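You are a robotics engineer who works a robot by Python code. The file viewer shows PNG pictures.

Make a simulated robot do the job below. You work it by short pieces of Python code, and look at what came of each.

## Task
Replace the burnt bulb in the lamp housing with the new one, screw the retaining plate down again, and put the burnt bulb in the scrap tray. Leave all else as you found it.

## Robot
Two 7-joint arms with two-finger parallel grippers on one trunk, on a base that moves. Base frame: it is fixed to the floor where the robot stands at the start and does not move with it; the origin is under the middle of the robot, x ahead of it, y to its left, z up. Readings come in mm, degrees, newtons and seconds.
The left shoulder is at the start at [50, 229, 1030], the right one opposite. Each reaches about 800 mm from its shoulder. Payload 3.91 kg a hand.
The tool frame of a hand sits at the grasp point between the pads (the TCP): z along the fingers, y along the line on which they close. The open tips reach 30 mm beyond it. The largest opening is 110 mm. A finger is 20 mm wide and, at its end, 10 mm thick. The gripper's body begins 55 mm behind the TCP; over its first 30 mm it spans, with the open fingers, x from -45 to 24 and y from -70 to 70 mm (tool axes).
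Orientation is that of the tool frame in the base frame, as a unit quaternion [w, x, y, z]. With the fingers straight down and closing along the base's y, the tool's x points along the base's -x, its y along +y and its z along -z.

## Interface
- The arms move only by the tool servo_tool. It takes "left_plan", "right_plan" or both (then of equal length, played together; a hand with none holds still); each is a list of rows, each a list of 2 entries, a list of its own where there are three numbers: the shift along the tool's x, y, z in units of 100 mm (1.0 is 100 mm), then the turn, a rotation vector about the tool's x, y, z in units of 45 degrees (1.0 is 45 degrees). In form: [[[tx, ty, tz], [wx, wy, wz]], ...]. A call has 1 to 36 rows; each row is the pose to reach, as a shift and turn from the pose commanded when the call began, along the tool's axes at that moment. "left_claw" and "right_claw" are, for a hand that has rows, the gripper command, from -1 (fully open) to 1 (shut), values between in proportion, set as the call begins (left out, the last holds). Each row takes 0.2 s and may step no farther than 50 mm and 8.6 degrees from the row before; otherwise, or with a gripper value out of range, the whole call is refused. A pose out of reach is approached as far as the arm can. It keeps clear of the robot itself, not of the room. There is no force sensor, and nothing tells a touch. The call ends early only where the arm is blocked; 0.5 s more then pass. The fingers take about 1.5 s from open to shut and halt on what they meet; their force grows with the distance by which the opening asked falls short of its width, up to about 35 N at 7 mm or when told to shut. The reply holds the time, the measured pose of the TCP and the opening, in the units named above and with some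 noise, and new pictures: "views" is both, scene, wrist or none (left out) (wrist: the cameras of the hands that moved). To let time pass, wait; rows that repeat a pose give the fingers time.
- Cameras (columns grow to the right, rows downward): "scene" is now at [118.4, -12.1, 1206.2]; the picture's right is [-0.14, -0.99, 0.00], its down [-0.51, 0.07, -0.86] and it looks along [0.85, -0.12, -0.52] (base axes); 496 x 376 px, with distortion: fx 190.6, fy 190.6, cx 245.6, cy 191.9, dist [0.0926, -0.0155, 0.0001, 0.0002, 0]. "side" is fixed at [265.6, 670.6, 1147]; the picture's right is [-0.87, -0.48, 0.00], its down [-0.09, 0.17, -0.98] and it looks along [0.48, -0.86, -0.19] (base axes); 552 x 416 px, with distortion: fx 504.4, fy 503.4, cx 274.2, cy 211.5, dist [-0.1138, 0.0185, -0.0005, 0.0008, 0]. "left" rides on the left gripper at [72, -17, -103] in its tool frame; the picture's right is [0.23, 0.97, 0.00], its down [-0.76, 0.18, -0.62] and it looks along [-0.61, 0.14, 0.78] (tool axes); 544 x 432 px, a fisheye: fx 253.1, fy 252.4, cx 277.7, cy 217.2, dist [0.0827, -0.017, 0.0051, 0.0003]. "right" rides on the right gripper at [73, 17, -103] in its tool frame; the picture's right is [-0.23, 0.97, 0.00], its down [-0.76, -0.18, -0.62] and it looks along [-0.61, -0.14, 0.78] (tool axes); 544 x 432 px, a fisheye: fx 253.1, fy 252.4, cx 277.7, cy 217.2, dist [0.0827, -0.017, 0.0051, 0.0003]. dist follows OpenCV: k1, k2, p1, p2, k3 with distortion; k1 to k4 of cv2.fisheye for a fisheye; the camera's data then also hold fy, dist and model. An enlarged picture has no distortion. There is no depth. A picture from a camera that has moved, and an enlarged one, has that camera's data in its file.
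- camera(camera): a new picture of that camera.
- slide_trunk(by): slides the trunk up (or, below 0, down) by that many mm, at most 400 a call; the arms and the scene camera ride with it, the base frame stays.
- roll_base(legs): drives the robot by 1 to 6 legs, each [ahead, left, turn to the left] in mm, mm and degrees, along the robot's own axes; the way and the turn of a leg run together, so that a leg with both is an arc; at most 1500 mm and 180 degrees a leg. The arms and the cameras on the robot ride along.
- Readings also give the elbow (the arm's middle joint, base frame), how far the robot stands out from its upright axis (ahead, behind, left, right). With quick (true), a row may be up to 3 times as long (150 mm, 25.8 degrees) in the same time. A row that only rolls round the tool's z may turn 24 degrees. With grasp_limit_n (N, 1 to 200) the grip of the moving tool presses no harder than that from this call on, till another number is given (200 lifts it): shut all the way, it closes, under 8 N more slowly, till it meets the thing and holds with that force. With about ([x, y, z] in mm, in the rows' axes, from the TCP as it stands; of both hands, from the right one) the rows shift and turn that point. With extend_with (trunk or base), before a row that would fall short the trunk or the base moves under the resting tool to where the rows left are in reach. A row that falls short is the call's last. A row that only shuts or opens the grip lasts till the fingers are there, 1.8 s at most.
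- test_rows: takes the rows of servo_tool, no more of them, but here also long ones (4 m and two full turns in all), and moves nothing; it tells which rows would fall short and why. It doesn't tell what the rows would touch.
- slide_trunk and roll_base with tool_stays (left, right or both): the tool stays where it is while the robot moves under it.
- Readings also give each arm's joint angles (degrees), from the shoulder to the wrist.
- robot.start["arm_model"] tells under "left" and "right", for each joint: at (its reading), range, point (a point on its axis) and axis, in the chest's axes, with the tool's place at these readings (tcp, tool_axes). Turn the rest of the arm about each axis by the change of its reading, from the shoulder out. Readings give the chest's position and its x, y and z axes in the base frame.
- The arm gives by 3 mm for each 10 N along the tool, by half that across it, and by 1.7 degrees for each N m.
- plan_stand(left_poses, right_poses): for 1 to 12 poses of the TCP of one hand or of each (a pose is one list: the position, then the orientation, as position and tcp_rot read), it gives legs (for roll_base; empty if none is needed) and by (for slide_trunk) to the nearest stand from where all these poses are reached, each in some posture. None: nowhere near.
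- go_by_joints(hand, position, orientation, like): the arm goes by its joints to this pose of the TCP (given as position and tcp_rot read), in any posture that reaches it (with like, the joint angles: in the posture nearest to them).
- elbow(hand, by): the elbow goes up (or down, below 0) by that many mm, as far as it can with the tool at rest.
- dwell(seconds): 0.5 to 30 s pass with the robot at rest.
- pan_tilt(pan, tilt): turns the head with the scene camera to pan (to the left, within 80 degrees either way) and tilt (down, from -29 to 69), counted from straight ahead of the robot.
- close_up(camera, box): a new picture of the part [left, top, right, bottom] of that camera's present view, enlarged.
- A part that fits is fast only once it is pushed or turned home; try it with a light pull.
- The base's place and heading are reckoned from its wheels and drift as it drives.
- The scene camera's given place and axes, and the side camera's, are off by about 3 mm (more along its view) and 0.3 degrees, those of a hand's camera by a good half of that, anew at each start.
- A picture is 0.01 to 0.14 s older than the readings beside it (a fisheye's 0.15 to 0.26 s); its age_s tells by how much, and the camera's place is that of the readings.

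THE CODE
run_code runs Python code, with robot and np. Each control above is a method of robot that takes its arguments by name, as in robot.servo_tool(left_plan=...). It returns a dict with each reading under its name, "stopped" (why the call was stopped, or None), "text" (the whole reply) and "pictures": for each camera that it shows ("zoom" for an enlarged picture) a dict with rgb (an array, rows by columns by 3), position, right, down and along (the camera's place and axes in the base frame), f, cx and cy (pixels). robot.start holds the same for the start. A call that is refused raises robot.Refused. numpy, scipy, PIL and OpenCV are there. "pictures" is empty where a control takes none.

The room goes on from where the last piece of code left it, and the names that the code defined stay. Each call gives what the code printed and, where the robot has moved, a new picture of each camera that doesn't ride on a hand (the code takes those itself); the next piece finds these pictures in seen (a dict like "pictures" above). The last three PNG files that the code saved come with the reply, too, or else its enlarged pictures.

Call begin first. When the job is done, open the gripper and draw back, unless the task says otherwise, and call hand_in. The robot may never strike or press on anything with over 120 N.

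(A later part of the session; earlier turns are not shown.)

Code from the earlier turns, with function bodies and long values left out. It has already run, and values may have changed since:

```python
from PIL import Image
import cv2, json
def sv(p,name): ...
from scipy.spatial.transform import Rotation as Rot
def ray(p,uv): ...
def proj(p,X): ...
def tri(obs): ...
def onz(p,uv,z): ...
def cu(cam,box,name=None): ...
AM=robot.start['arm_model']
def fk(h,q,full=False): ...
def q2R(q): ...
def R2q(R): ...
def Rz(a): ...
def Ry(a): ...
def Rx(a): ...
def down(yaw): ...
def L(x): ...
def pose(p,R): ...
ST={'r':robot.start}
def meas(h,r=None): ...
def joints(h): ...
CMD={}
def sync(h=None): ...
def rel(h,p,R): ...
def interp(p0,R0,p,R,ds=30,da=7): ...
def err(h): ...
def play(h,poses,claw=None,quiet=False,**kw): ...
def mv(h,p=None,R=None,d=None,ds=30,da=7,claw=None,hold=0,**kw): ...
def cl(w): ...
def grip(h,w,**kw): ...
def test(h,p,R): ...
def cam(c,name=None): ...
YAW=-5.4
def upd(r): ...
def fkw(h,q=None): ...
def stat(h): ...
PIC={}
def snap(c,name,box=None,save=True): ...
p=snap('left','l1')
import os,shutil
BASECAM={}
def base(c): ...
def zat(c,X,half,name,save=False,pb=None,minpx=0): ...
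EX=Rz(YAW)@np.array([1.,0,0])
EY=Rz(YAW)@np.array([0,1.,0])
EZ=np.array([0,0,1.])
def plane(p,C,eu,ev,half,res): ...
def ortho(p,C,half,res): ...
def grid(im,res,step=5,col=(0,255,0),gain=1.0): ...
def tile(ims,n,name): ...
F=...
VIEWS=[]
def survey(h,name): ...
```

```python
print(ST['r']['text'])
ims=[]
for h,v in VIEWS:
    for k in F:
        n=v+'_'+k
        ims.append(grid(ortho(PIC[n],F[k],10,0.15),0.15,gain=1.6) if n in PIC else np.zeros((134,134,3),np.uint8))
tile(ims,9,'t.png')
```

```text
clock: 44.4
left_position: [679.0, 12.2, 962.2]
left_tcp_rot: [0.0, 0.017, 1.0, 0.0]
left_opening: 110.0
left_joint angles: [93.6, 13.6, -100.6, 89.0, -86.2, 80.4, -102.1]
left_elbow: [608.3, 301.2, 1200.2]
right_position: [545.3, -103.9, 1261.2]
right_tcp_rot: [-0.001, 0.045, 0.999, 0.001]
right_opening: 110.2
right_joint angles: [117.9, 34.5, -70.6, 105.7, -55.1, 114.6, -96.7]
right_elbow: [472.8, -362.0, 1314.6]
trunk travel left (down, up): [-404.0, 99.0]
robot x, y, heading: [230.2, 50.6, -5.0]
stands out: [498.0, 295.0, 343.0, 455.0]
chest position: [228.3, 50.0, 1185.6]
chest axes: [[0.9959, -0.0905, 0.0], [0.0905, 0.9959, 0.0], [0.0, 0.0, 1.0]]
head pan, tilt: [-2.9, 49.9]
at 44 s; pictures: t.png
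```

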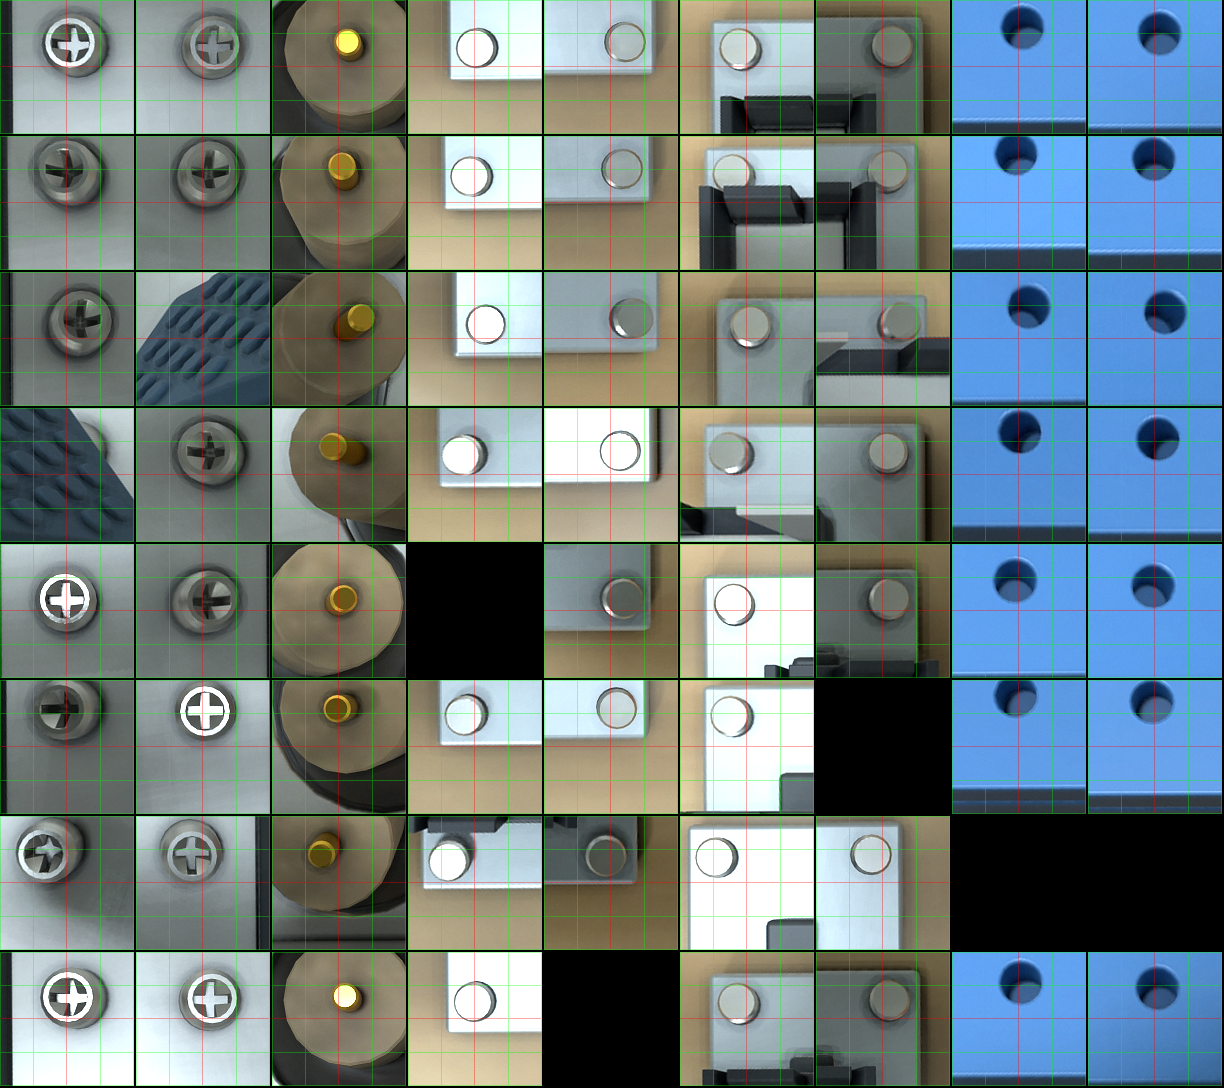

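```python
from scipy import ndimage as ndi
from scipy.optimize import least_squares, minimize
def circ(p,C,r0,search=5,res=0.06,dr=0.25,pw=0.5):
    half=search+r0+1.5
    im=ortho(p,C,half,res); g=ndi.gaussian_filter(np.sqrt(im.astype(float)+4),(1.2,1.2,0))
    gy=np.gradient(g,axis=0);gx=np.gradient(g,axis=1)
    n=im.shape[0];c=(n-1)/2
    th=np.linspace(0,2*np.pi,72,endpoint=False);ct,st=np.cos(th),np.sin(th)
    def sc(cx,cy,r,order=1):
        xs=np.asarray(cx)[...,None]+r*ct;ys=np.asarray(cy)[...,None]+r*st
        s=0
        for k in range(3):
            s=s+(ndi.map_coordinates(gx[...,k],[ys,xs],order=order)*ct+ndi.map_coordinates(gy[...,k],[ys,xs],order=order)*st)**2
        return (s**(pw/2)).mean(-1)
    a=np.arange(c-search/res,c+search/res,2.0);CX,CY=np.meshgrid(a,a);best=None
    for r in np.linspace(r0-dr,r0+dr,5)/res:
        s=sc(CX,CY,r,0);i=np.unravel_index(s.argmax(),s.shape)
        if best is None or s[i]>best[0]: best=(s[i],CX[i],CY[i],r)
    o=minimize(lambda x:-sc(x[0],x[1],x[2]),best[1:],method='Nelder-Mead',options={'initial_simplex':np.array(best[1:])+np.r_[np.zeros((1,3)),np.eye(3)]})
    cx,cy,r=o.x
    X=np.array(C,float)-EY*(cx-c)*res-EX*(cy-c)*res
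    v=np.clip(im*1.5,0,255).astype(np.uint8).copy();cv2.circle(v,(int(cx*16),int(cy*16)),int(r*16),(255,0,0),1,cv2.LINE_AA,4)
    return X,r*res,cv2.resize(v,(140,140),interpolation=cv2.INTER_AREA)
RAD={'sL':3.6,'sR':3.6,'pin':1.85,'rFL':2.75,'rFR':2.75,'rBL':2.75,'rBR':2.75,'hL':3.1,'hR':3.1}
OBS={};ims=[]
skip={'v2_sR','v3_sL','v1_rBL','v1_rBR','v2_rBR'}
for h,v in VIEWS:
    for k in F:
        n=v+'_'+k
        if n in PIC and n not in skip:
            X,r_,im=circ(PIC[n],np.array(F[k])+EX*(5.5 if k[0]=='h' else 3.5),RAD[k],search=4,dr=0.15);OBS[n]=proj(PIC[n],X);ims.append(im)
        else: ims.append(np.zeros((140,140,3),np.uint8))
tile(ims,9,'t.png')
def camR(p): 
    u,s,vt=np.linalg.svd(np.array([p['right'],p['down'],p['along']],float).T); return u@vt
def withpose(p,o,R):
    q=dict(p);q['position']=o;q['right'],q['down'],q['along']=R.T;return q
def corr(p,x):
    R=camR(p); return withpose(p,np.array(p['position'])+R@x[:3],R@Rot.from_rotvec(x[3:6],degrees=True).as_matrix())
keys=list(F)
def perp(p,uv,X):
    o,v=ray(p,uv);d=X-o;e=d-v*(d@v);return e
def resid(x):
    out=[]
    for n,uv in OBS.items():
        k=n.split('_')[1];i=keys.index(k)
        out.append(perp(corr(PIC[n],x[:6]),uv,x[6+3*i:9+3*i]))
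    return np.r_[np.concatenate(out),x[:3]/2*0.1,x[3:6]/0.2*0.1]
o=least_squares(resid,np.r_[np.zeros(6),np.array([F[k] for k in keys]).ravel()],loss='soft_l1',f_scale=0.3)
print(o.x[:6]);print(o.x[6:].reshape(-1,3))
E=o.fun[:-6].reshape(-1,3)
for h,v in VIEWS:
    m=[n.startswith(v+'_') for n in OBS];print(v,E[m].mean(0),E[m].std(0))
```

```text
[ 2.19  0.43  1.2  -0.01 -0.17  0.02]
[[628.52  59.29 896.68]
 [620.82 -24.17 894.77]
 [624.44  17.72 920.43]
 [583.92  86.28 860.6 ]
 [572.08 -42.56 859.42]
 [677.3   78.17 858.88]
 [665.54 -51.39 858.34]
 [729.98  25.01 865.9 ]
 [726.86  -8.6  865.93]]
v0 [-0.01 -0.12 -0.02] [0.22 0.14 0.09]
v1 [-0.91 -0.61 -0.36] [0.43 0.22 0.27]
v2 [0.18 0.26 0.03] [0.42 0.23 0.15]
v3 [0.51 0.31 0.23] [0.31 0.25 0.15]
v4 [ 0.17  0.36 -0.09] [0.21 0.16 0.13]
v5 [-0.16  0.04  0.03] [0.1  0.18 0.09]
v6 [-0.19 -0.03 -0.01] [0.16 0.18 0.06]
v7 [ 0.09 -0.4   0.02] [0.14 0.22 0.09]
at 44 s; pictures: t.png
```

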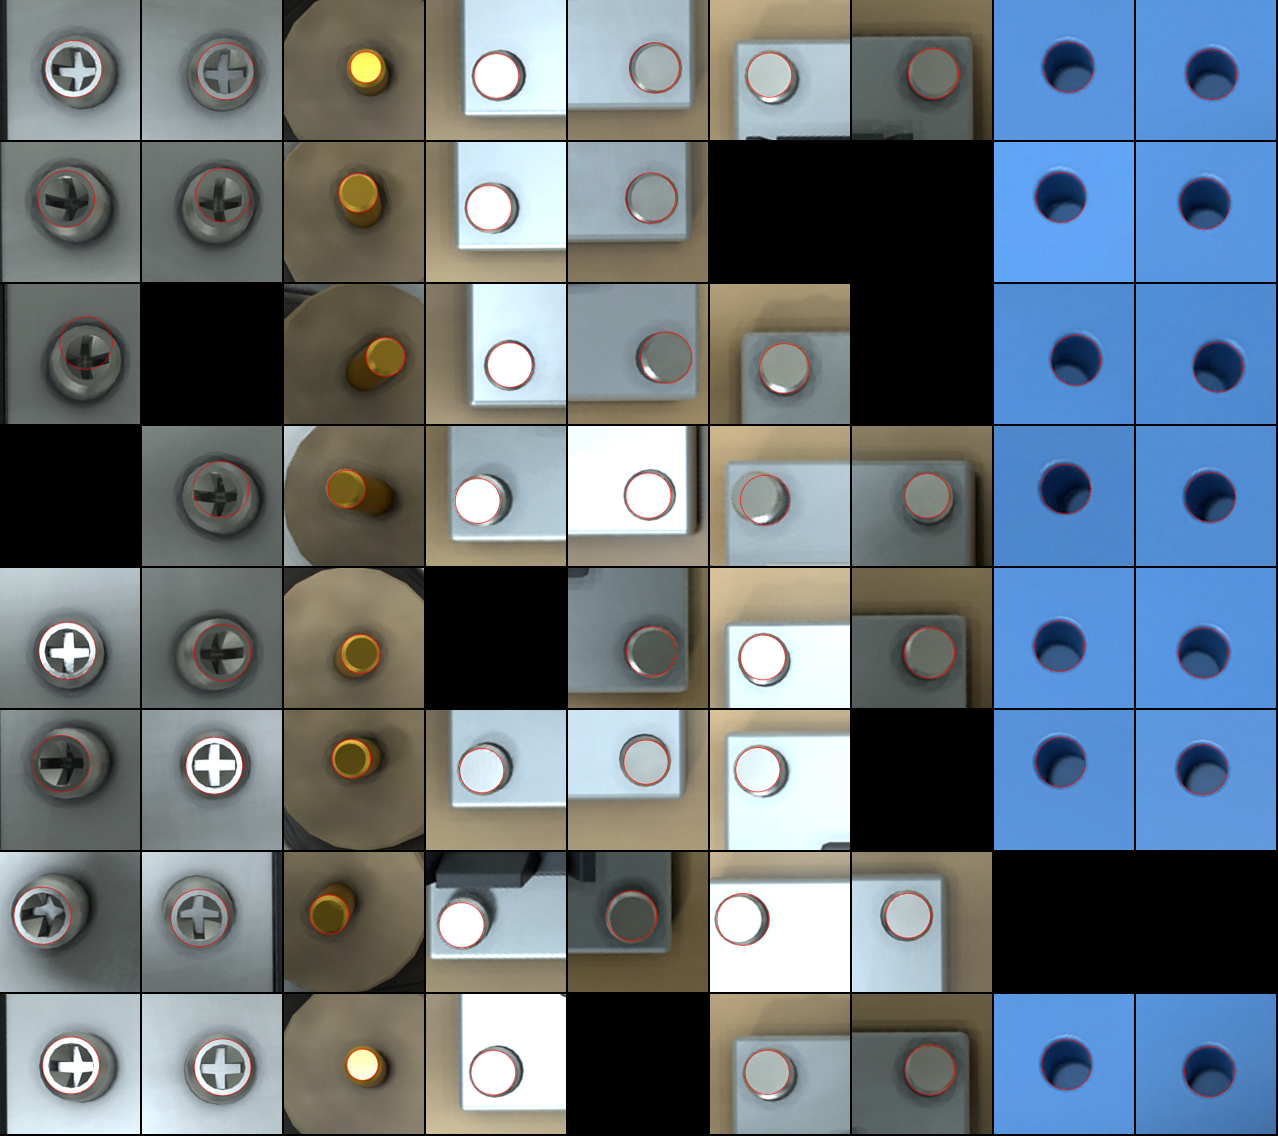

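```python
for n in ['v1_sL','v1_sR','v2_sL','v3_sR','v4_sR','v5_sL','v3_rBL']: OBS.pop(n,None)
vn=[v for h,v in VIEWS];nk=len(keys)
def resid2(x):
    out=[];Xs=x[6:6+3*nk].reshape(-1,3);V=x[6+3*nk:].reshape(-1,6)
    for n,uv in OBS.items():
        v,k=n.split('_')
        out.append(perp(corr(PIC[n],x[:6]+V[vn.index(v)]),uv,Xs[keys.index(k)])/0.08)
    return np.r_[np.concatenate(out),x[:3]/2,x[3:6]/0.2,(V[:,:3]/0.7).ravel(),(V[:,3:]/0.12).ravel()]
o2=least_squares(resid2,np.r_[o.x,np.zeros(6*len(vn))],loss='soft_l1',f_scale=2)
x=o2.x;print(x[:6]);Xs=x[6:6+3*nk].reshape(-1,3);V=x[6+3*nk:].reshape(-1,6)
RT=Rz(YAW)
for k,X in zip(keys,Xs): print(k,X,RT.T@(X-Xs[3:7].mean(0)))
print(V);print('rms',o2.fun[:3*len(OBS)].std()*0.08)
for v,d in zip(vn,V):
    p=PIC[v+'_pin'];c=corr(p,x[:6]+d);Rc=camR(c);rd=p['rd']
    pr,Rr=meas('left',rd);pc_,Rcm=p['cmd']['left']
    P,T=fk('left',rd['left_joint angles']);ch=np.array(rd['chest axes']).T
    print(v,'read',Rr.T@(c['position']-pr),Rot.from_matrix(Rr.T@Rc).as_rotvec(degrees=True),'cmd',Rr.T@(c['position']-pc_),'fk',Rr.T@(c['position']-ch@P-[228,50.5,1180+103-rd['trunk travel left (down, up)'][1]]))
```

```text
[ 2.17  1.57  1.25  0.25 -0.15 -0.07]
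sL [628.27  59.31 896.34] [-0.28 41.82 36.47]
sR [620.83 -24.08 896.26] [  0.17 -41.89  36.39]
pin [624.56  17.62 921.21] [-0.04 -0.03 61.34]
rFL [583.68  86.32 860.17] [-47.21  64.52   0.3 ]
rFR [572.17 -42.67 859.69] [-46.52 -64.98  -0.18]
rBL [677.09  78.03 859.84] [46.57 65.05 -0.03]
rBR [665.47 -51.11 859.78] [ 47.16 -64.6   -0.09]
hL [730.38  25.15 865.55] [104.6   17.43   5.68]
hR [727.35  -8.58 865.55] [104.76 -16.44   5.69]
[[-0.07  0.31  0.14  0.06  0.   -0.01]
 [-0.53 -0.74 -0.64  0.05 -0.05  0.1 ]
 [ 0.35  0.37 -0.64 -0.02  0.05  0.08]
 [-0.26  0.59  0.95 -0.01  0.02 -0.13]
 [ 0.66 -0.41  0.13 -0.04 -0.06 -0.03]
 [ 0.24  0.03 -0.12  0.01  0.01  0.01]
 [ 0.26 -0.07  1.07  0.06 -0.   -0.04]
 [-0.38  0.06 -0.51 -0.04 -0.02 -0.  ]]
rms 0.03772190230580413
v0 read [  70.69  -13.81 -104.69] [-32.23 -25.93  73.75] cmd [  72.41  -14.67 -104.39] fk [  71.29  -13.82 -104.26]
v1 read [  71.12  -11.76 -103.34] [-32.21 -25.92  73.77] cmd [  70.83  -14.75 -106.04] fk [  71.02  -13.74 -104.59]
v2 read [  71.37  -13.87 -104.93] [-32.26 -25.63  73.84] cmd [  70.54  -13.3  -104.82] fk [  70.44  -14.07 -101.88]
v3 read [  71.63  -13.74 -104.74] [-32.25 -25.69  73.79] cmd [  70.38  -15.59 -104.93] fk [  70.79  -14.44 -103.21]
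v4 read [  72.05  -13.64 -104.28] [-32.18 -25.8   73.71] cmd [  70.75  -13.01 -104.48] fk [  71.2   -13.42 -104.1 ]
v5 read [  70.54  -14.88 -103.56] [-32.15 -25.85  73.8 ] cmd [  72.04  -11.63 -105.07] fk [  70.89  -14.31 -100.11]
v6 read [  71.76  -15.66 -103.62] [-32.21 -25.7   73.68] cmd [  71.96  -12.36 -105.73] fk [  71.72  -14.91 -106.37]
v7 read [  70.92  -13.73 -103.84] [-32.11 -25.71  73.91] cmd [  71.99  -11.56 -106.04] fk [  70.54  -13.77 -105.67]
at 44 s; pictures: none, as the robot has not moved
```

```python
MOUNT={'left':x[:6].copy(),'right':np.zeros(6)}
for k,X in zip(keys,Xs): F[k]=X.copy()
HC=Xs[3:7].mean(0); 
def T2W(a,b,z): return np.array([HC[0],HC[1],0])+a*EX+b*EY+z*EZ
def W2T(X): 
    d=np.array(X,float)-[HC[0],HC[1],0]; return d@RT
_play=play
def play(h,poses,claw=None,quiet=False,**kw):
    r=_play(h,poses,claw,quiet,**kw)
    e=err(h)
    if np.linalg.norm(e[0])>4.5 or np.linalg.norm(e[1])>1.2: print('!! large error',e); print(r['text'])
    return r
sync('left')
mv('left',[740,-10,975],down(YAW))
snap('left','d0'); snap('left','d1',[100,60,400,240])
mv('left',[745,-90,975],down(YAW))
snap('left','d2',[130,60,430,240])
mv('left',[640,250,1100],down(YAW))
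snap('scene','d3',[200,160,300,240])
snap('side','d4',[150,230,330,340])
tile([PIC[k]['rgb'] for k in ('d1','d2','d3','d4')],2,'t.png')
print([PIC[k]['rgb'].shape for k in ('d1','d2','d3','d4')])
for k in ('d0','d1','d2','d3','d4'): os.remove(k+'.png')
```

```text
left cmd [740. -10. 975.] err [-1.9  0.5 -0.6] [ 0.    0.   -0.22] fk-cmd [-1.86  0.51 -0.36] open 110.0 q [  93.     6.3  -98.8   69.9  -84.3   83.1 -117.5] t 45.4
left cmd [745. -90. 975.] err [ 0.1  0.4 -0.4] [ 0.   0.  -0.1] fk-cmd [ 0.47 -0.14 -0.12] open 110.0 q [  91.2  -11.4  -97.9   46.4  -83.6   85.  -123. ] t 46.4
left cmd [ 640.  250. 1100.] err [-1.2  0.1 -0.5] [-0.13 -0.34 -0.22] fk-cmd [-0.96  0.52  0.04] open 110.0 q [ 109.2   58.1  -92.4  116.3  -74.8   97.7 -121.3] t 49.4
[(544, 544, 3), (544, 544, 3), (375, 496, 3), (417, 552, 3)]
at 49 s; pictures: scene, side, t.png
```

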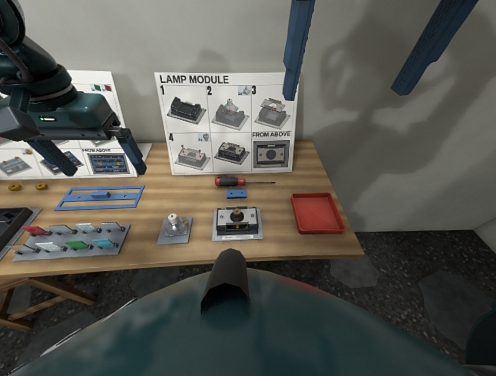

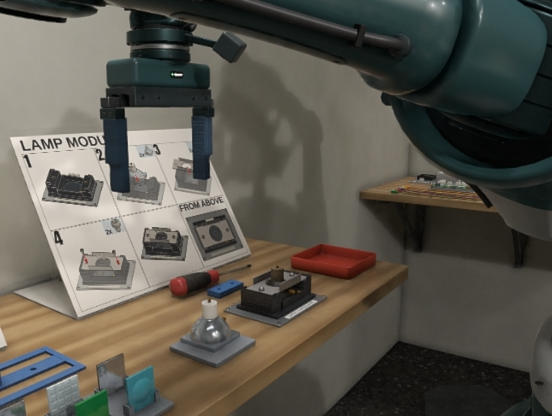

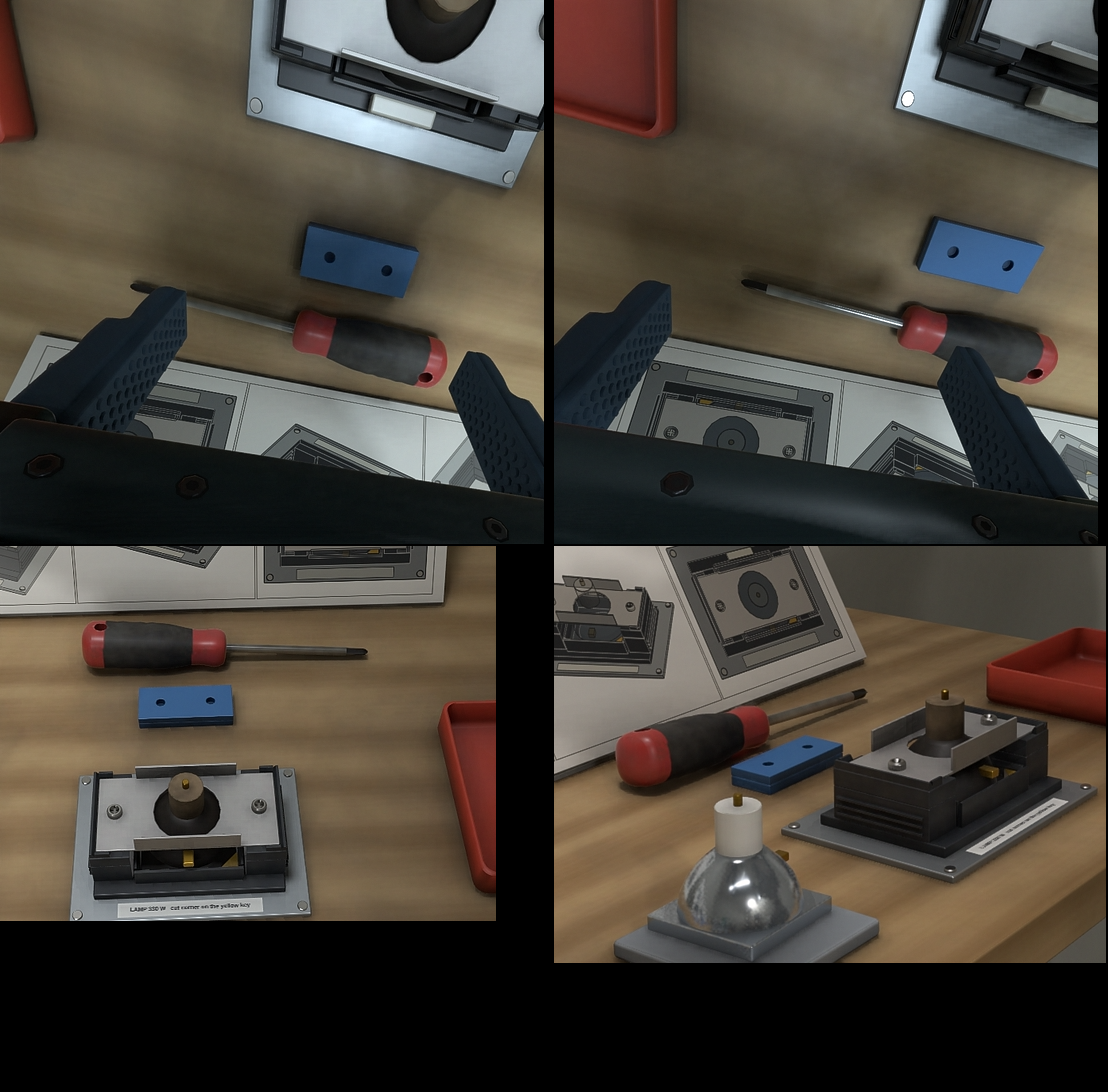

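```python
def reg(p,obs,sp=3,sr=0.3,s=0.3,x0=None):
    x0=np.zeros(6) if x0 is None else x0
    def f(x): 
        c=corr(p,x)
        return np.r_[np.concatenate([perp(c,uv,np.array(X)) for X,uv in obs])/s,(x[:3]-x0[:3])/sp,(x[3:]-x0[3:])/sr]
    o=least_squares(f,x0,loss='soft_l1',f_scale=2); return o.x,np.linalg.norm(o.fun[:-6].reshape(-1,3),axis=1)*s
def off(l,dx,dy): return [(F[k],(u-dx,v-dy)) for k,(u,v) in l]
xs,e=reg(PIC['d4'],off([('sL',(897.5,761.5)),('sR',(989,717)),('pin',(945,690)),('rFL',(950,868)),('rFR',(1087,786)),('rBL',(794,825)),('hL',(768,763.5)),('hR',(807,747))],554,546),sp=5,sr=0.5);print(xs,e)
xh,e=reg(PIC['d3'],off([('sL',(114,811)),('sR',(259.5,805)),('pin',(185,783)),('rFL',(77.5,915)),('rFR',(303,907)),('rBL',(86,779.5)),('rBR',(288,772.5)),('hL',(160,702.5)),('hR',(210.5,700.5))],0,546));print(xh,e)
x1,e=reg(PIC['d1'],off([('rBR',(255.5,105)),('rBL',(508.5,177)),('hR',(329.5,257.5)),('hL',(386.5,270.5))],0,0),0.7,0.1,x0=MOUNT['left']);print(x1,e)
x2,e=reg(PIC['d2'],off([('rBR',(908,98.5)),('hR',(953,252)),('hL',(1008,265.5))],554,0),0.7,0.1,x0=MOUNT['left']);print(x2,e)
c1,c2,c3,c4=corr(PIC['d1'],x1),corr(PIC['d2'],x2),corr(PIC['d3'],xh),corr(PIC['d4'],xs)
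X,e=tri([(c1,(130,285.5)),(c2,(742-554,282)),(c3,(367.5,652.5-546)),(c4,(866-554,692-546))]);print('tip',W2T(X),e)
X,e=tri([(c1,(294,327.5)),(c2,(903-554,323)),(c3,(226,649-546)),(c4,(769-554,719-546))]);print('neck',W2T(X),e)
X,e=tri([(c1,(425,378)),(c2,(1036-554,373)),(c3,(100,626-546))]);print('hole',W2T(X),e)
X,e=tri([(c1,(40,334)),(c3,(443,602-546)),(c4,(864-554,660-546))]);print('poster corner',W2T(X),e)
pS=corr(snap('side','sd',save=False),xs);pH=corr(snap('scene','sc',save=False),xh)
for a,b in [((10,137),(154,72)),((196,128),(298,71.5)),((78,316),(172,175))]:
    X,e=tri([(pS,a),(pH,b)]);print('poster',W2T(X),e)
tile([grid(ortho(c,T2W(152,-30,870),(120,45),0.25),0.25,10,gain=1.4) for c in (c1,c2,c3)],1,'t.png')
```

```text
[ 1.81 -4.16  1.27 -0.17 -0.32 -0.07] [0.57 0.5  0.22 0.27 0.47 0.11 0.34 0.2 ]
[ 0.9  -7.62  3.58 -0.16 -0.03 -0.31] [0.44 0.24 0.29 0.39 0.43 0.57 0.22 0.29 0.09]
[ 3.29 -0.25  0.62  0.36 -0.05 -0.06] [0.16 0.18 0.18 0.09]
[ 7.31  1.74  1.37  0.24 -0.04 -0.03] [0.26 0.15 0.15]
tip [ 150.44 -131.13  860.01] [0.42 0.52 0.67 0.41]
neck [148.37 -30.   870.7 ] [1.66 1.76 1.44 2.95]
hole [157.42  58.22 887.  ] [0.51 0.36 0.23]
poster corner [ 200.89 -195.75  857.73] [0.83 0.4  0.72]
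poster [ 349.1   221.43 1118.66] [0.1 0.1]
poster [ 341.98 -189.06 1119.77] [0.6 0.6]
poster [198.7  221.86 862.15] [1.1 1.1]
at 49 s; pictures: t.png
```

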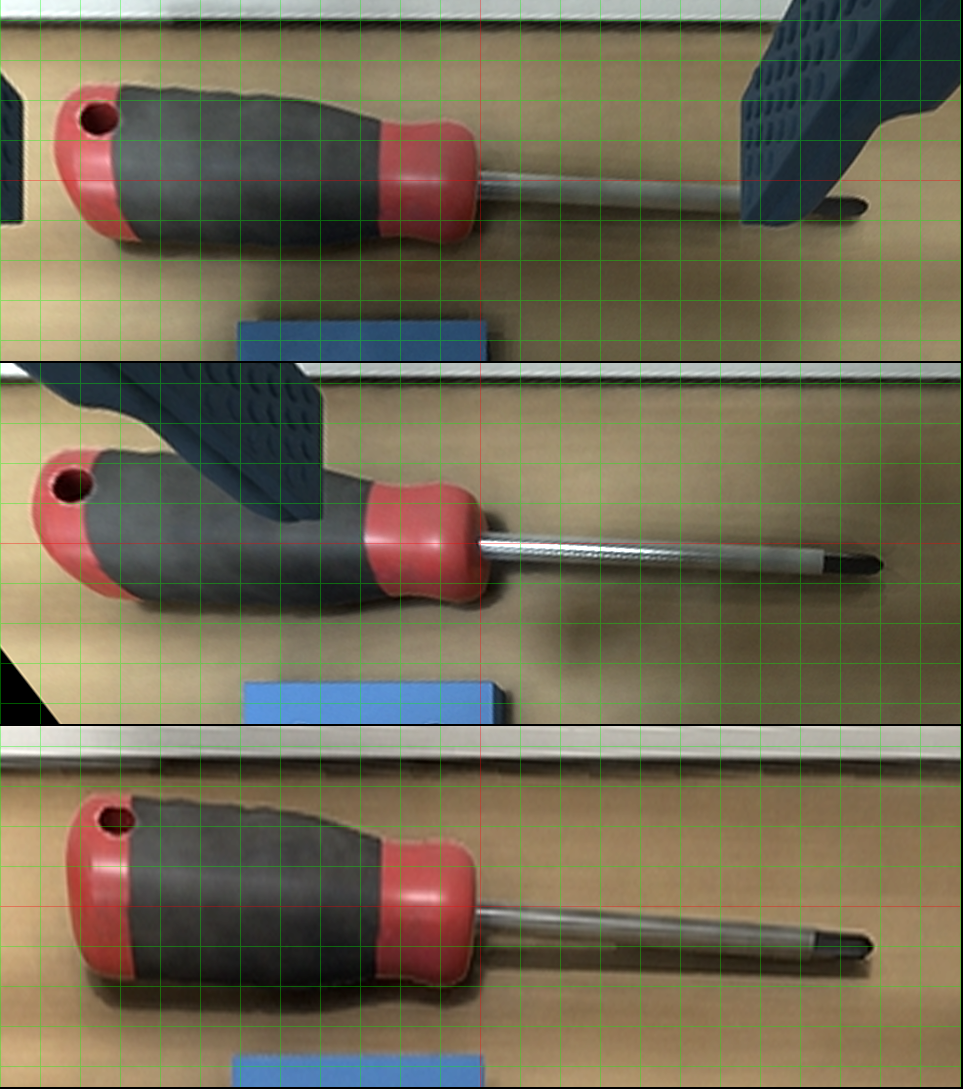

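```python
def ik(h,p,R,q0=None,w=0.02):
    q0=joints(h) if q0 is None else np.array(q0,float)
    Rc=np.array(ST['r']['chest axes']).T;c=np.array(ST['r']['chest position'])
    rg=np.array(AM[h]['range'])
    def f(q):
        P,T=fk(h,q)
        return np.r_[Rc@P+c-p,3*Rot.from_matrix((Rc@T).T@R).as_rotvec(degrees=True),w*(q-q0)]
    o=least_squares(f,np.clip(q0,rg[:,0]+.5,rg[:,1]-.5),bounds=(rg[:,0],rg[:,1]))
    return o.x,np.linalg.norm(o.fun[:6])
def Rxz(x,z):
    z=np.array(z,float);z/=np.linalg.norm(z);x=np.array(x,float);x=x-z*(x@z);x/=np.linalg.norm(x);return np.c_[x,np.cross(z,x),z]
print(W2T(meas('right')[0]),W2T(meas('left')[0]),W2T(ST['r']['chest position']))
for yw in (90,-90):
    print(yw,ik('right',T2W(152,-18,888),down(YAW+yw)),ik('right',T2W(20,-60,1080),down(YAW+yw)))
for xx in (EZ,-EZ,EX,-EX):
    print(xx,ik('left',T2W(20,0,1065),Rxz(xx,-EY)))
sync('right')
test('right',T2W(100,-18,1000),down(YAW-90))
test('right',T2W(100,-18,1000),down(YAW+90))
```

```text
[ -67.6  -128.58 1261.1 ] [  -7.74  232.76 1099.5 ] [-397.38   -5.16 1184.9 ]
90 (array([ 108.03,   -0.8 , -140.65,   86.16,  -90.01,   37.41, -172.  ]), np.float64(73.62045145914277)) (array([  89.37,   22.41,  -73.58,  108.42,  -89.99,  107.14, -172.  ]), np.float64(46.32125891095298))
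-90 (array([ 82.8 ,   5.15, -99.52,  57.65, -90.68,  77.59, -36.64]), np.float64(0.01372745730196566)) (array([104.85,  25.32, -92.14, 102.11, -75.99,  91.33, -13.11]), np.float64(0.015693337084952998))
[0. 0. 1.] (array([ 61.05,  46.98, -76.36, 108.53, -18.46,  30.77, -92.86]), np.float64(0.015757429405196057))
[-0. -0. -1.] (array([  93.97,   44.04, -117.82,  108.59, -143.92,  -34.62, -137.19]), np.float64(0.03498674220822469))
[ 1.   -0.09  0.  ] (array([ 109.77,   41.24, -121.21,  110.92, -164.  ,  -25.19, -172.  ]), np.float64(94.05153171940806))
[-1.    0.09 -0.  ] (array([  43.57,   41.08,  -53.67,  108.55,  -46.  ,   38.49, -161.52]), np.float64(0.023672185402031906))
every row is in reach
right hand would fall short: row 1 (row 1: joint 7 at its end (1 is at the shoulder); short by 89.0 mm and 24.0 degrees; another posture of the arm reaches the last pose; with extend_with the robot looks for a place from which the rows are in reach)
at 49 s; pictures: scene, side
```

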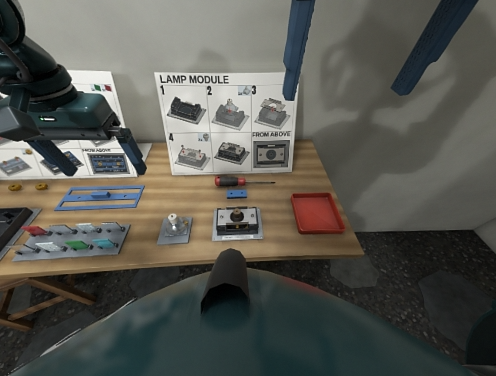

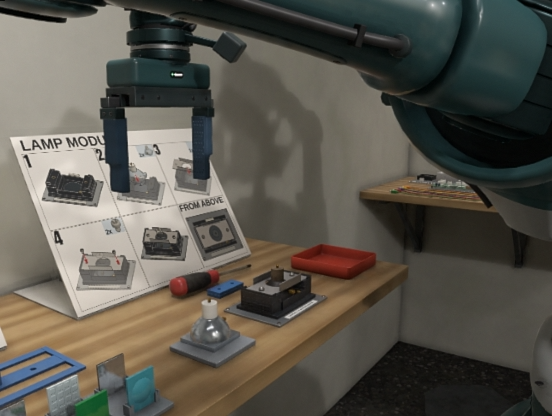

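```python
def survey(h,name,ks=None):
    upd(robot.dwell(seconds=0.5))
    pb=base(h)
    for k in (ks or keys):
        X=F[k];uv=proj(pb,X)
        if 15<uv[0]<530 and 12<uv[1]<225:
            zat(h,X,12,name+'_'+k,pb=pb,minpx=60)
    VIEWS.append((h,name))
mv('left',T2W(-20,300,1120),down(YAW))
mv('right',T2W(0,-60,1100),down(YAW))
for i,(P,yw) in enumerate([((45,0,985),0),((25,-20,980),-45),((10,-30,980),-90),((-10,-30,980),-135),((-30,0,980),-180),((-10,30,980),-235),((40,30,980),30)]):
    mv('right',T2W(*P),down(YAW+yw),da=8) if i<6 else (mv('right',R=down(YAW-100),da=20),mv('right',T2W(*P),down(YAW+yw),da=8))
    survey('right','w%d'%i)
ims=[];OBR={}
for i in range(7):
    for k in keys:
        n='w%d_%s'%(i,k)
        if n in PIC:
            X,r_,im=circ(PIC[n],F[k],RAD[k],search=4,dr=0.15);OBR[n]=proj(PIC[n],X);ims.append(im)
        else: ims.append(np.zeros((140,140,3),np.uint8))
tile(ims,9,'t.png')
```

```text
left cmd [ 632.92  318.19 1120.  ] err [-2.72 -0.99 -1.2 ] [-0.13 -0.34 -0.22] fk-cmd [-2.92 -1.55 -0.65] open 110.0 q [ 112.1   68.6  -91.7  116.2  -74.3  103.  -131. ] t 50.4
right cmd [ 618.96  -42.09 1100.  ] err [ 0.64 -1.21 -0.8 ] [0.12 0.11 0.24] fk-cmd [0.09 0.41 0.48] open 110.2 q [ 109.7   26.   -93.1  105.1  -71.5   90.8 -101.3] t 52.3
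right cmd [669.4   13.41 985.  ] err [2.3  0.09 3.2 ] [0.12 0.11 0.24] fk-cmd [ 0.66 -0.62  2.38] open 110.2 q [  97.7   13.  -100.9   90.6  -82.4   80.8 -103.7] t 53.8
right cmd [647.61  -4.62 980.  ] err [ 1.89 -0.18  1.8 ] [-0.15 -0.31 -0.17] fk-cmd [0.98 0.06 1.4 ] open 110.2 q [  99.7   17.  -103.9   98.2  -82.5   77.8  -55.4] t 56.2
right cmd [631.74 -13.16 980.  ] err [-0.54  0.06 -0.3 ] [-0.18 -0.32 -0.03] fk-cmd [ 0.7  -0.59  0.28] open 110.2 q [ 102.8   18.9 -106.5  103.2  -81.1   75.6   -8.3] t 58.2
right cmd [611.82 -11.28 980.  ] err [ 0.48 -1.02  0.9 ] [-0.03 -0.25 -0.19] fk-cmd [ 1.36 -1.85  0.58] open 110.2 q [ 105.3   18.9 -108.9  107.3  -80.1   72.8   40. ] t 60.3
right cmd [594.74  20.47 980.  ] err [ 0.06 -0.17  1.  ] [-0.25 -0.33 -0.44] fk-cmd [ 1.03 -0.03  1.84] open 110.2 q [ 107.3   12.7 -110.1  107.3  -78.2   70.3   90.2] t 62.4
right cmd [617.47  48.45 980.  ] err [0.63 0.35 1.9 ] [-0.21 -0.14 -0.17] fk-cmd [ 0.02 -0.57  0.58] open 110.2 q [ 109.     5.9 -112.9   98.4  -73.1   67.8  140.7] t 64.7
right cmd [617.47  48.45 980.  ] err [ 1.63 -0.75  1.4 ] [-0.02 -0.16  0.03] fk-cmd [ 1.06 -0.51  2.21] open 110.2 q [ 101.5    8.7 -104.3   98.5  -80.5   76.2    7.3] t 67.3
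right cmd [667.25  43.75 980.  ] err [-0.35  1.05  2.2 ] [-0.  0. -0.] fk-cmd [1.06 1.21 2.58] open 110.2 q [  95.3    8.   -98.9   87.   -84.3   82.1 -131.6] t 71.0
at 72 s; pictures: scene, side, t.png
```

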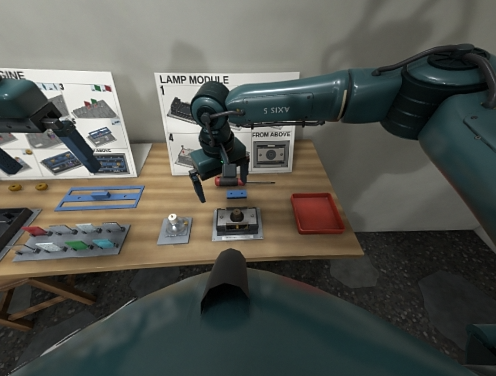

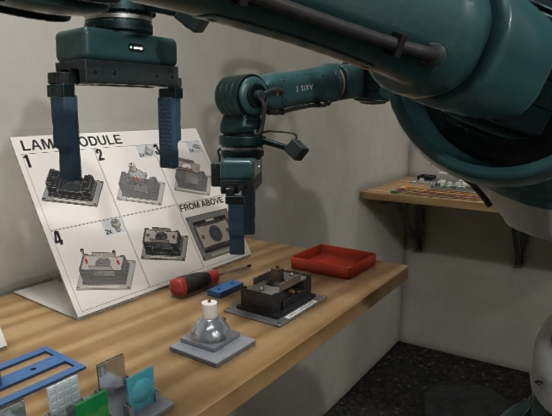

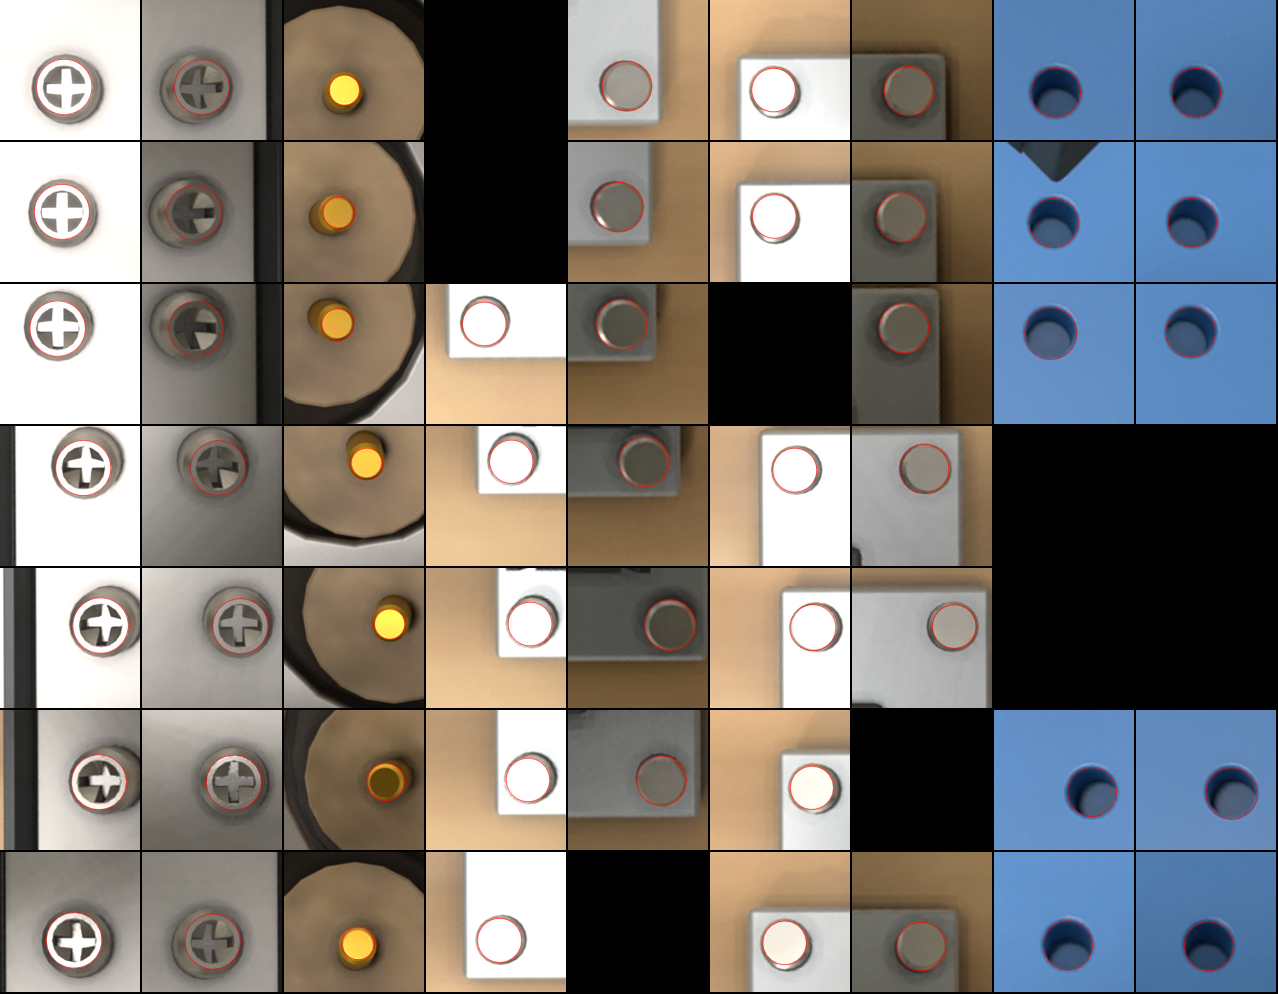

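```python
wn=['w%d'%i for i in range(7)]
def resid3(x):
    V=x[9:].reshape(-1,6);out=[]
    for n,uv in OBR.items():
        v,k=n.split('_')
        out.append(perp(corr(PIC[n],x[:6]+V[wn.index(v)]),uv,F[k]+x[6:9])/0.1)
    return np.r_[np.concatenate(out),x[:3]/2,x[3:6]/0.2,x[6:9]/np.array([1,1,0.3]),(V[:,:3]/0.7).ravel(),(V[:,3:]/0.12).ravel()]
o3=least_squares(resid3,np.zeros(9+42),loss='soft_l1',f_scale=2);x=o3.x;print(x[:6],x[6:9]);V=x[9:].reshape(-1,6);print(V);print(o3.fun[:3*len(OBR)].std()*.1)
MOUNT['right']=x[:6].copy();ROFF=x[6:9].copy()
for v,d in zip(wn,V):
    p=PIC[v+'_pin'];c=corr(p,x[:6]+d);Rc=camR(c);rd=p['rd']
    pr,Rr=meas('right',rd);pc_,Rcm=p['cmd']['right']
    P,T=fk('right',rd['right_joint angles']);ch=np.array(rd['chest axes']).T
    print(v,'read',Rr.T@(c['position']-pr),Rot.from_matrix(Rr.T@Rc).as_rotvec(degrees=True),'cmd',Rr.T@(c['position']-pc_),'fk',Rr.T@(c['position']-ch@P-rd['chest position']))
mv('right',T2W(120,-18,980),down(YAW-90),claw=cl(46))
mv('right',T2W(152,-18,935))
snap('right','a');zat('right',T2W(151,0,872),75,'b',True);zat('side',T2W(151,-18,890),70,'c',True)
```

```text
[-1.31  2.51  0.14 -0.03 -0.06 -0.05] [ 0.15 -1.09 -0.03]
[[ 0.16  0.07  0.45 -0.05 -0.01  0.01]
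 [ 0.34  0.46 -1.3  -0.03  0.07  0.01]
 [-0.64  0.67  0.85  0.02  0.    0.04]
 [-0.27  0.15 -0.53 -0.08  0.02  0.08]
 [-0.65 -0.86  0.56  0.03 -0.04 -0.01]
 [ 0.37  0.01 -0.77  0.08 -0.05 -0.04]
 [ 0.46 -0.28  0.49  0.01 -0.01 -0.13]]
0.05809987667822944
w0 read [  71.63   14.9  -104.67] [-27.49 -34.75  98.71] cmd [  69.46   15.2  -108.07] fk [  70.76   15.73 -104.51]
w1 read [  71.02   14.88 -104.8 ] [-27.43 -34.75  98.77] cmd [  69.67   16.23 -106.59] fk [  70.47   15.85 -105.73]
w2 read [  70.33   16.26 -106.79] [-27.4  -34.64  98.67] cmd [  70.34   15.62 -106.5 ] fk [  69.72   15.41 -105.77]
w3 read [  71.06   16.11 -104.74] [-27.31 -34.71  98.78] cmd [  71.15   17.38 -105.83] fk [  71.13   15.74 -105.38]
w4 read [  70.69   15.32 -105.75] [-27.31 -34.5   98.84] cmd [  70.9    15.67 -106.65] fk [  69.69   15.67 -104.99]
w5 read [  71.09   14.96 -104.34] [-27.36 -34.65  98.66] cmd [  71.2    14.29 -106.44] fk [  71.14   14.15 -104.89]
w6 read [  69.37   13.92 -104.7 ] [-27.4  -34.66  98.51] cmd [  69.44   15.11 -106.9 ] fk [  70.38   14.03 -104.38]
right cmd [742.38 -11.57 980.  ] err [0.22 0.67 1.4 ] [-0.08 -0.08 -0.28] fk-cmd [ 1.09 -0.19  1.17] open 45.6 q [  97.     9.9 -103.9   72.5  -79.6   80.2  -28.7] t 75.6
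right cmd [774.23 -14.58 935.  ] err [0.37 0.78 1.9 ] [-0.15  0.17 -0.11] fk-cmd [ 1.55 -0.07  2.07] open 45.6 q [  91.3    5.3 -105.2   59.9  -81.2   77.8  -36.3] t 76.4
at 76 s; pictures: scene, side, a.png, b.png, c.png
```

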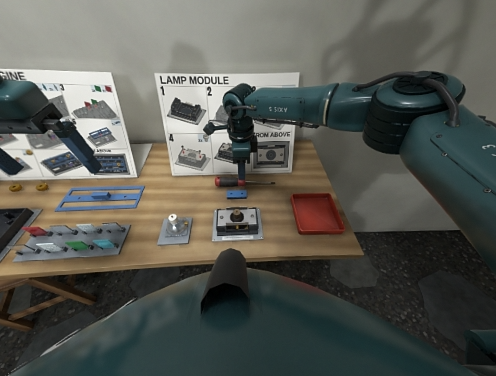

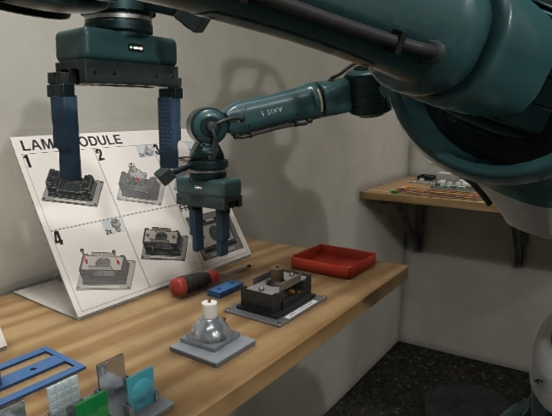

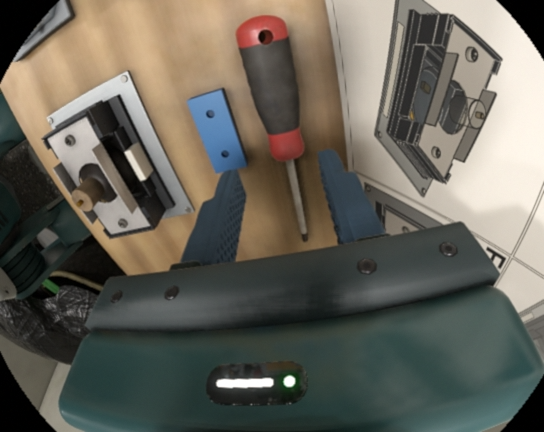

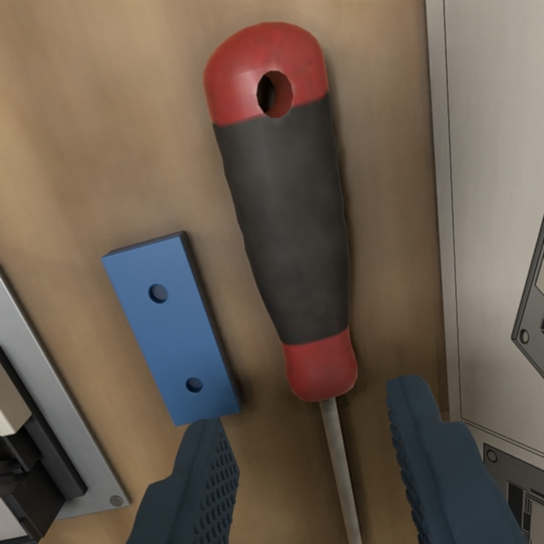

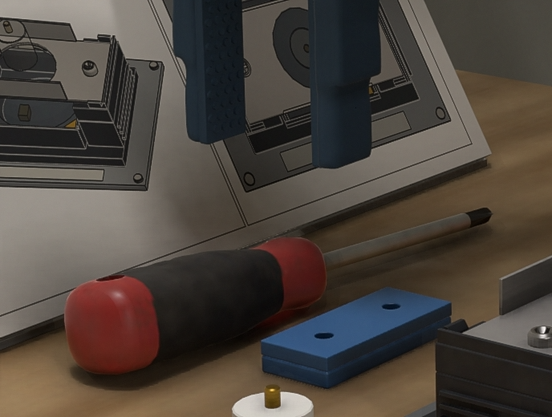

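```python
XSIDE=xs.copy()
xr,e=reg(PIC['b'],[(F['hL'],(157.5,293)),(F['hR'],(194,385)),(F['rBR'],(116,501))],0.7,0.1,x0=MOUNT['right']);print(xr,e)
cb=corr(PIC['b'],xr);cs=corr(PIC['c'],XSIDE)
zat('right',T2W(151,-125,865),20,'tip_r');zat('side',T2W(151,-125,865),20,'tip_s')
tile([grid(ortho(cb,T2W(151,0,872),(90,40),0.2),0.2,5,gain=1.3),grid(plane(cs,T2W(151,-30,872),-EY,-EZ,(110,30),0.2),0.2,5,gain=1.8),np.hstack([grid(ortho(corr(PIC['tip_r'],xr),T2W(151,-125,865),(20,20),0.1),0.1,5,gain=1.3),grid(plane(corr(PIC['tip_s'],XSIDE),T2W(151,-125,865),-EY,-EZ,20,0.1),0.1,5,gain=1.8)])],1,'t.png')
```

```text
[-6.7   4.08 -3.13 -0.16 -0.25 -0.12] [0.4  0.12 0.85]
at 76 s; pictures: t.png
```

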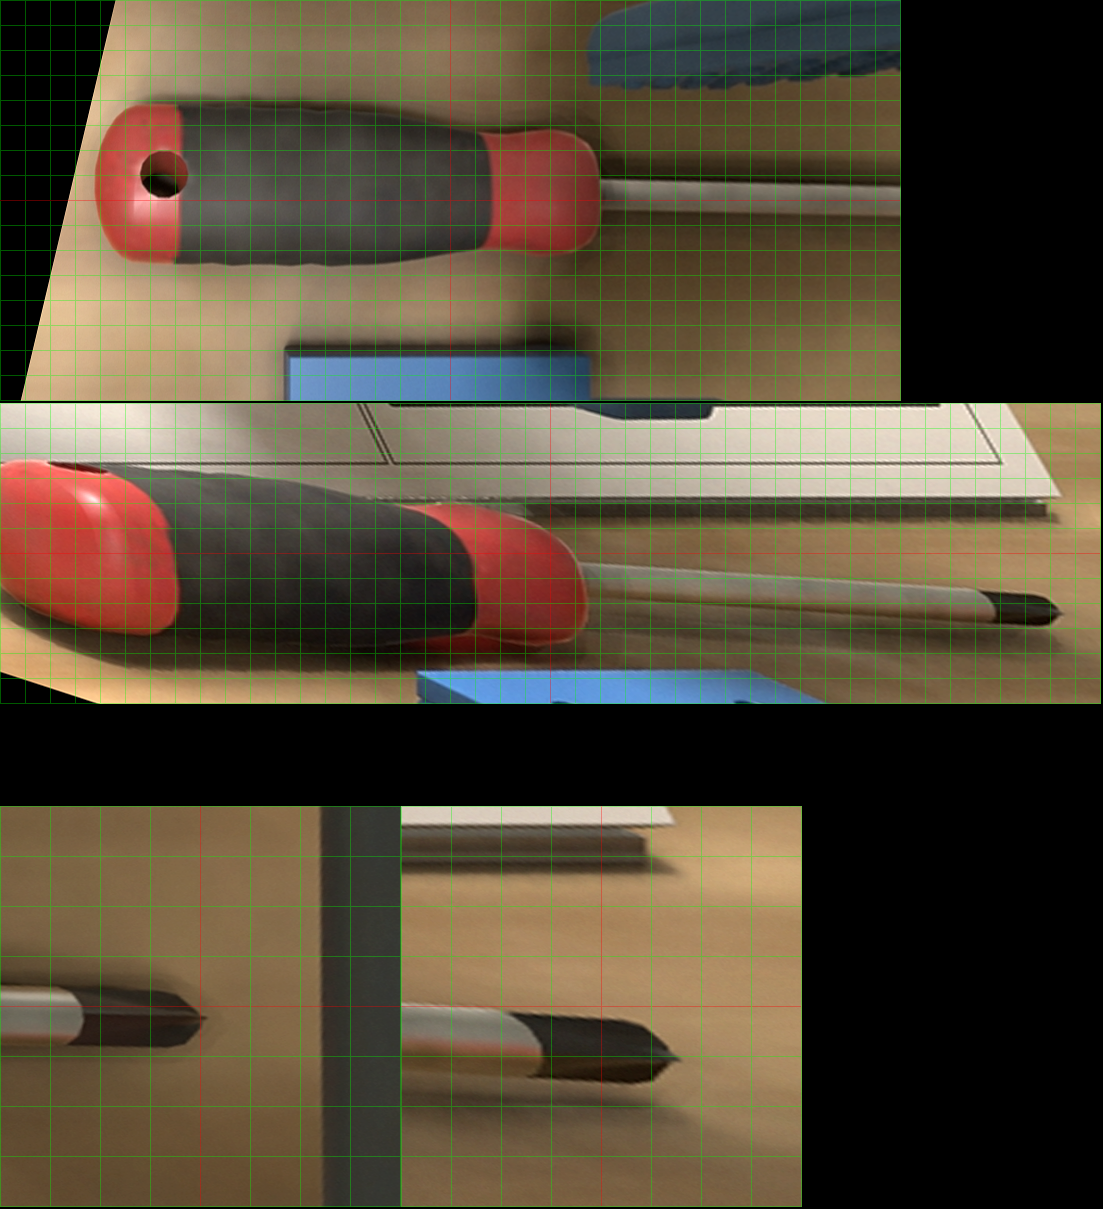

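```python
def rest(s=0.6): return upd(robot.dwell(seconds=s))
def cc(p):
    c=p['cam']; return corr(p,MOUNT[c]) if c in MOUNT else corr(p,XSIDE if c=='side' else xh)
rest()
zat('right',T2W(151,0,872),75,'b')
xr,e=reg(PIC['b'],[(F[k],proj(PIC['b'],circ(PIC['b'],F[k],3.1,search=4)[0])) for k in ('hL','hR')],0.7,0.1,x0=MOUNT['right'],s=0.1);print(xr,e)
tile([grid(ortho(corr(PIC['b'],xr),T2W(151,0,870),(90,40),0.2),0.2,5,gain=1.3)],1,'t.png')
print(W2T(meas('right')[0]))
mv('right',T2W(151.5,-17,900),ds=15);rest()
zat('side',T2W(151,-18,880),60,'c',True);zat('right',T2W(151,-10,872),55,'b',True)
```

```text
[-2.6   1.8  -0.79  0.03 -0.13 -0.07] [0.07 0.04]
[152.18 -17.1  936.9 ]
right cmd [773.83 -13.54 900.  ] err [ 1.67 -0.76  0.5 ] [-0.08  0.08 -0.03] fk-cmd [ 1.69 -0.83  1.14] open 45.6 q [  87.7    4.4 -106.5   58.   -83.1   74.7  -36.7] t 77.9
at 79 s; pictures: scene, side, t.png, c.png, b.png
```

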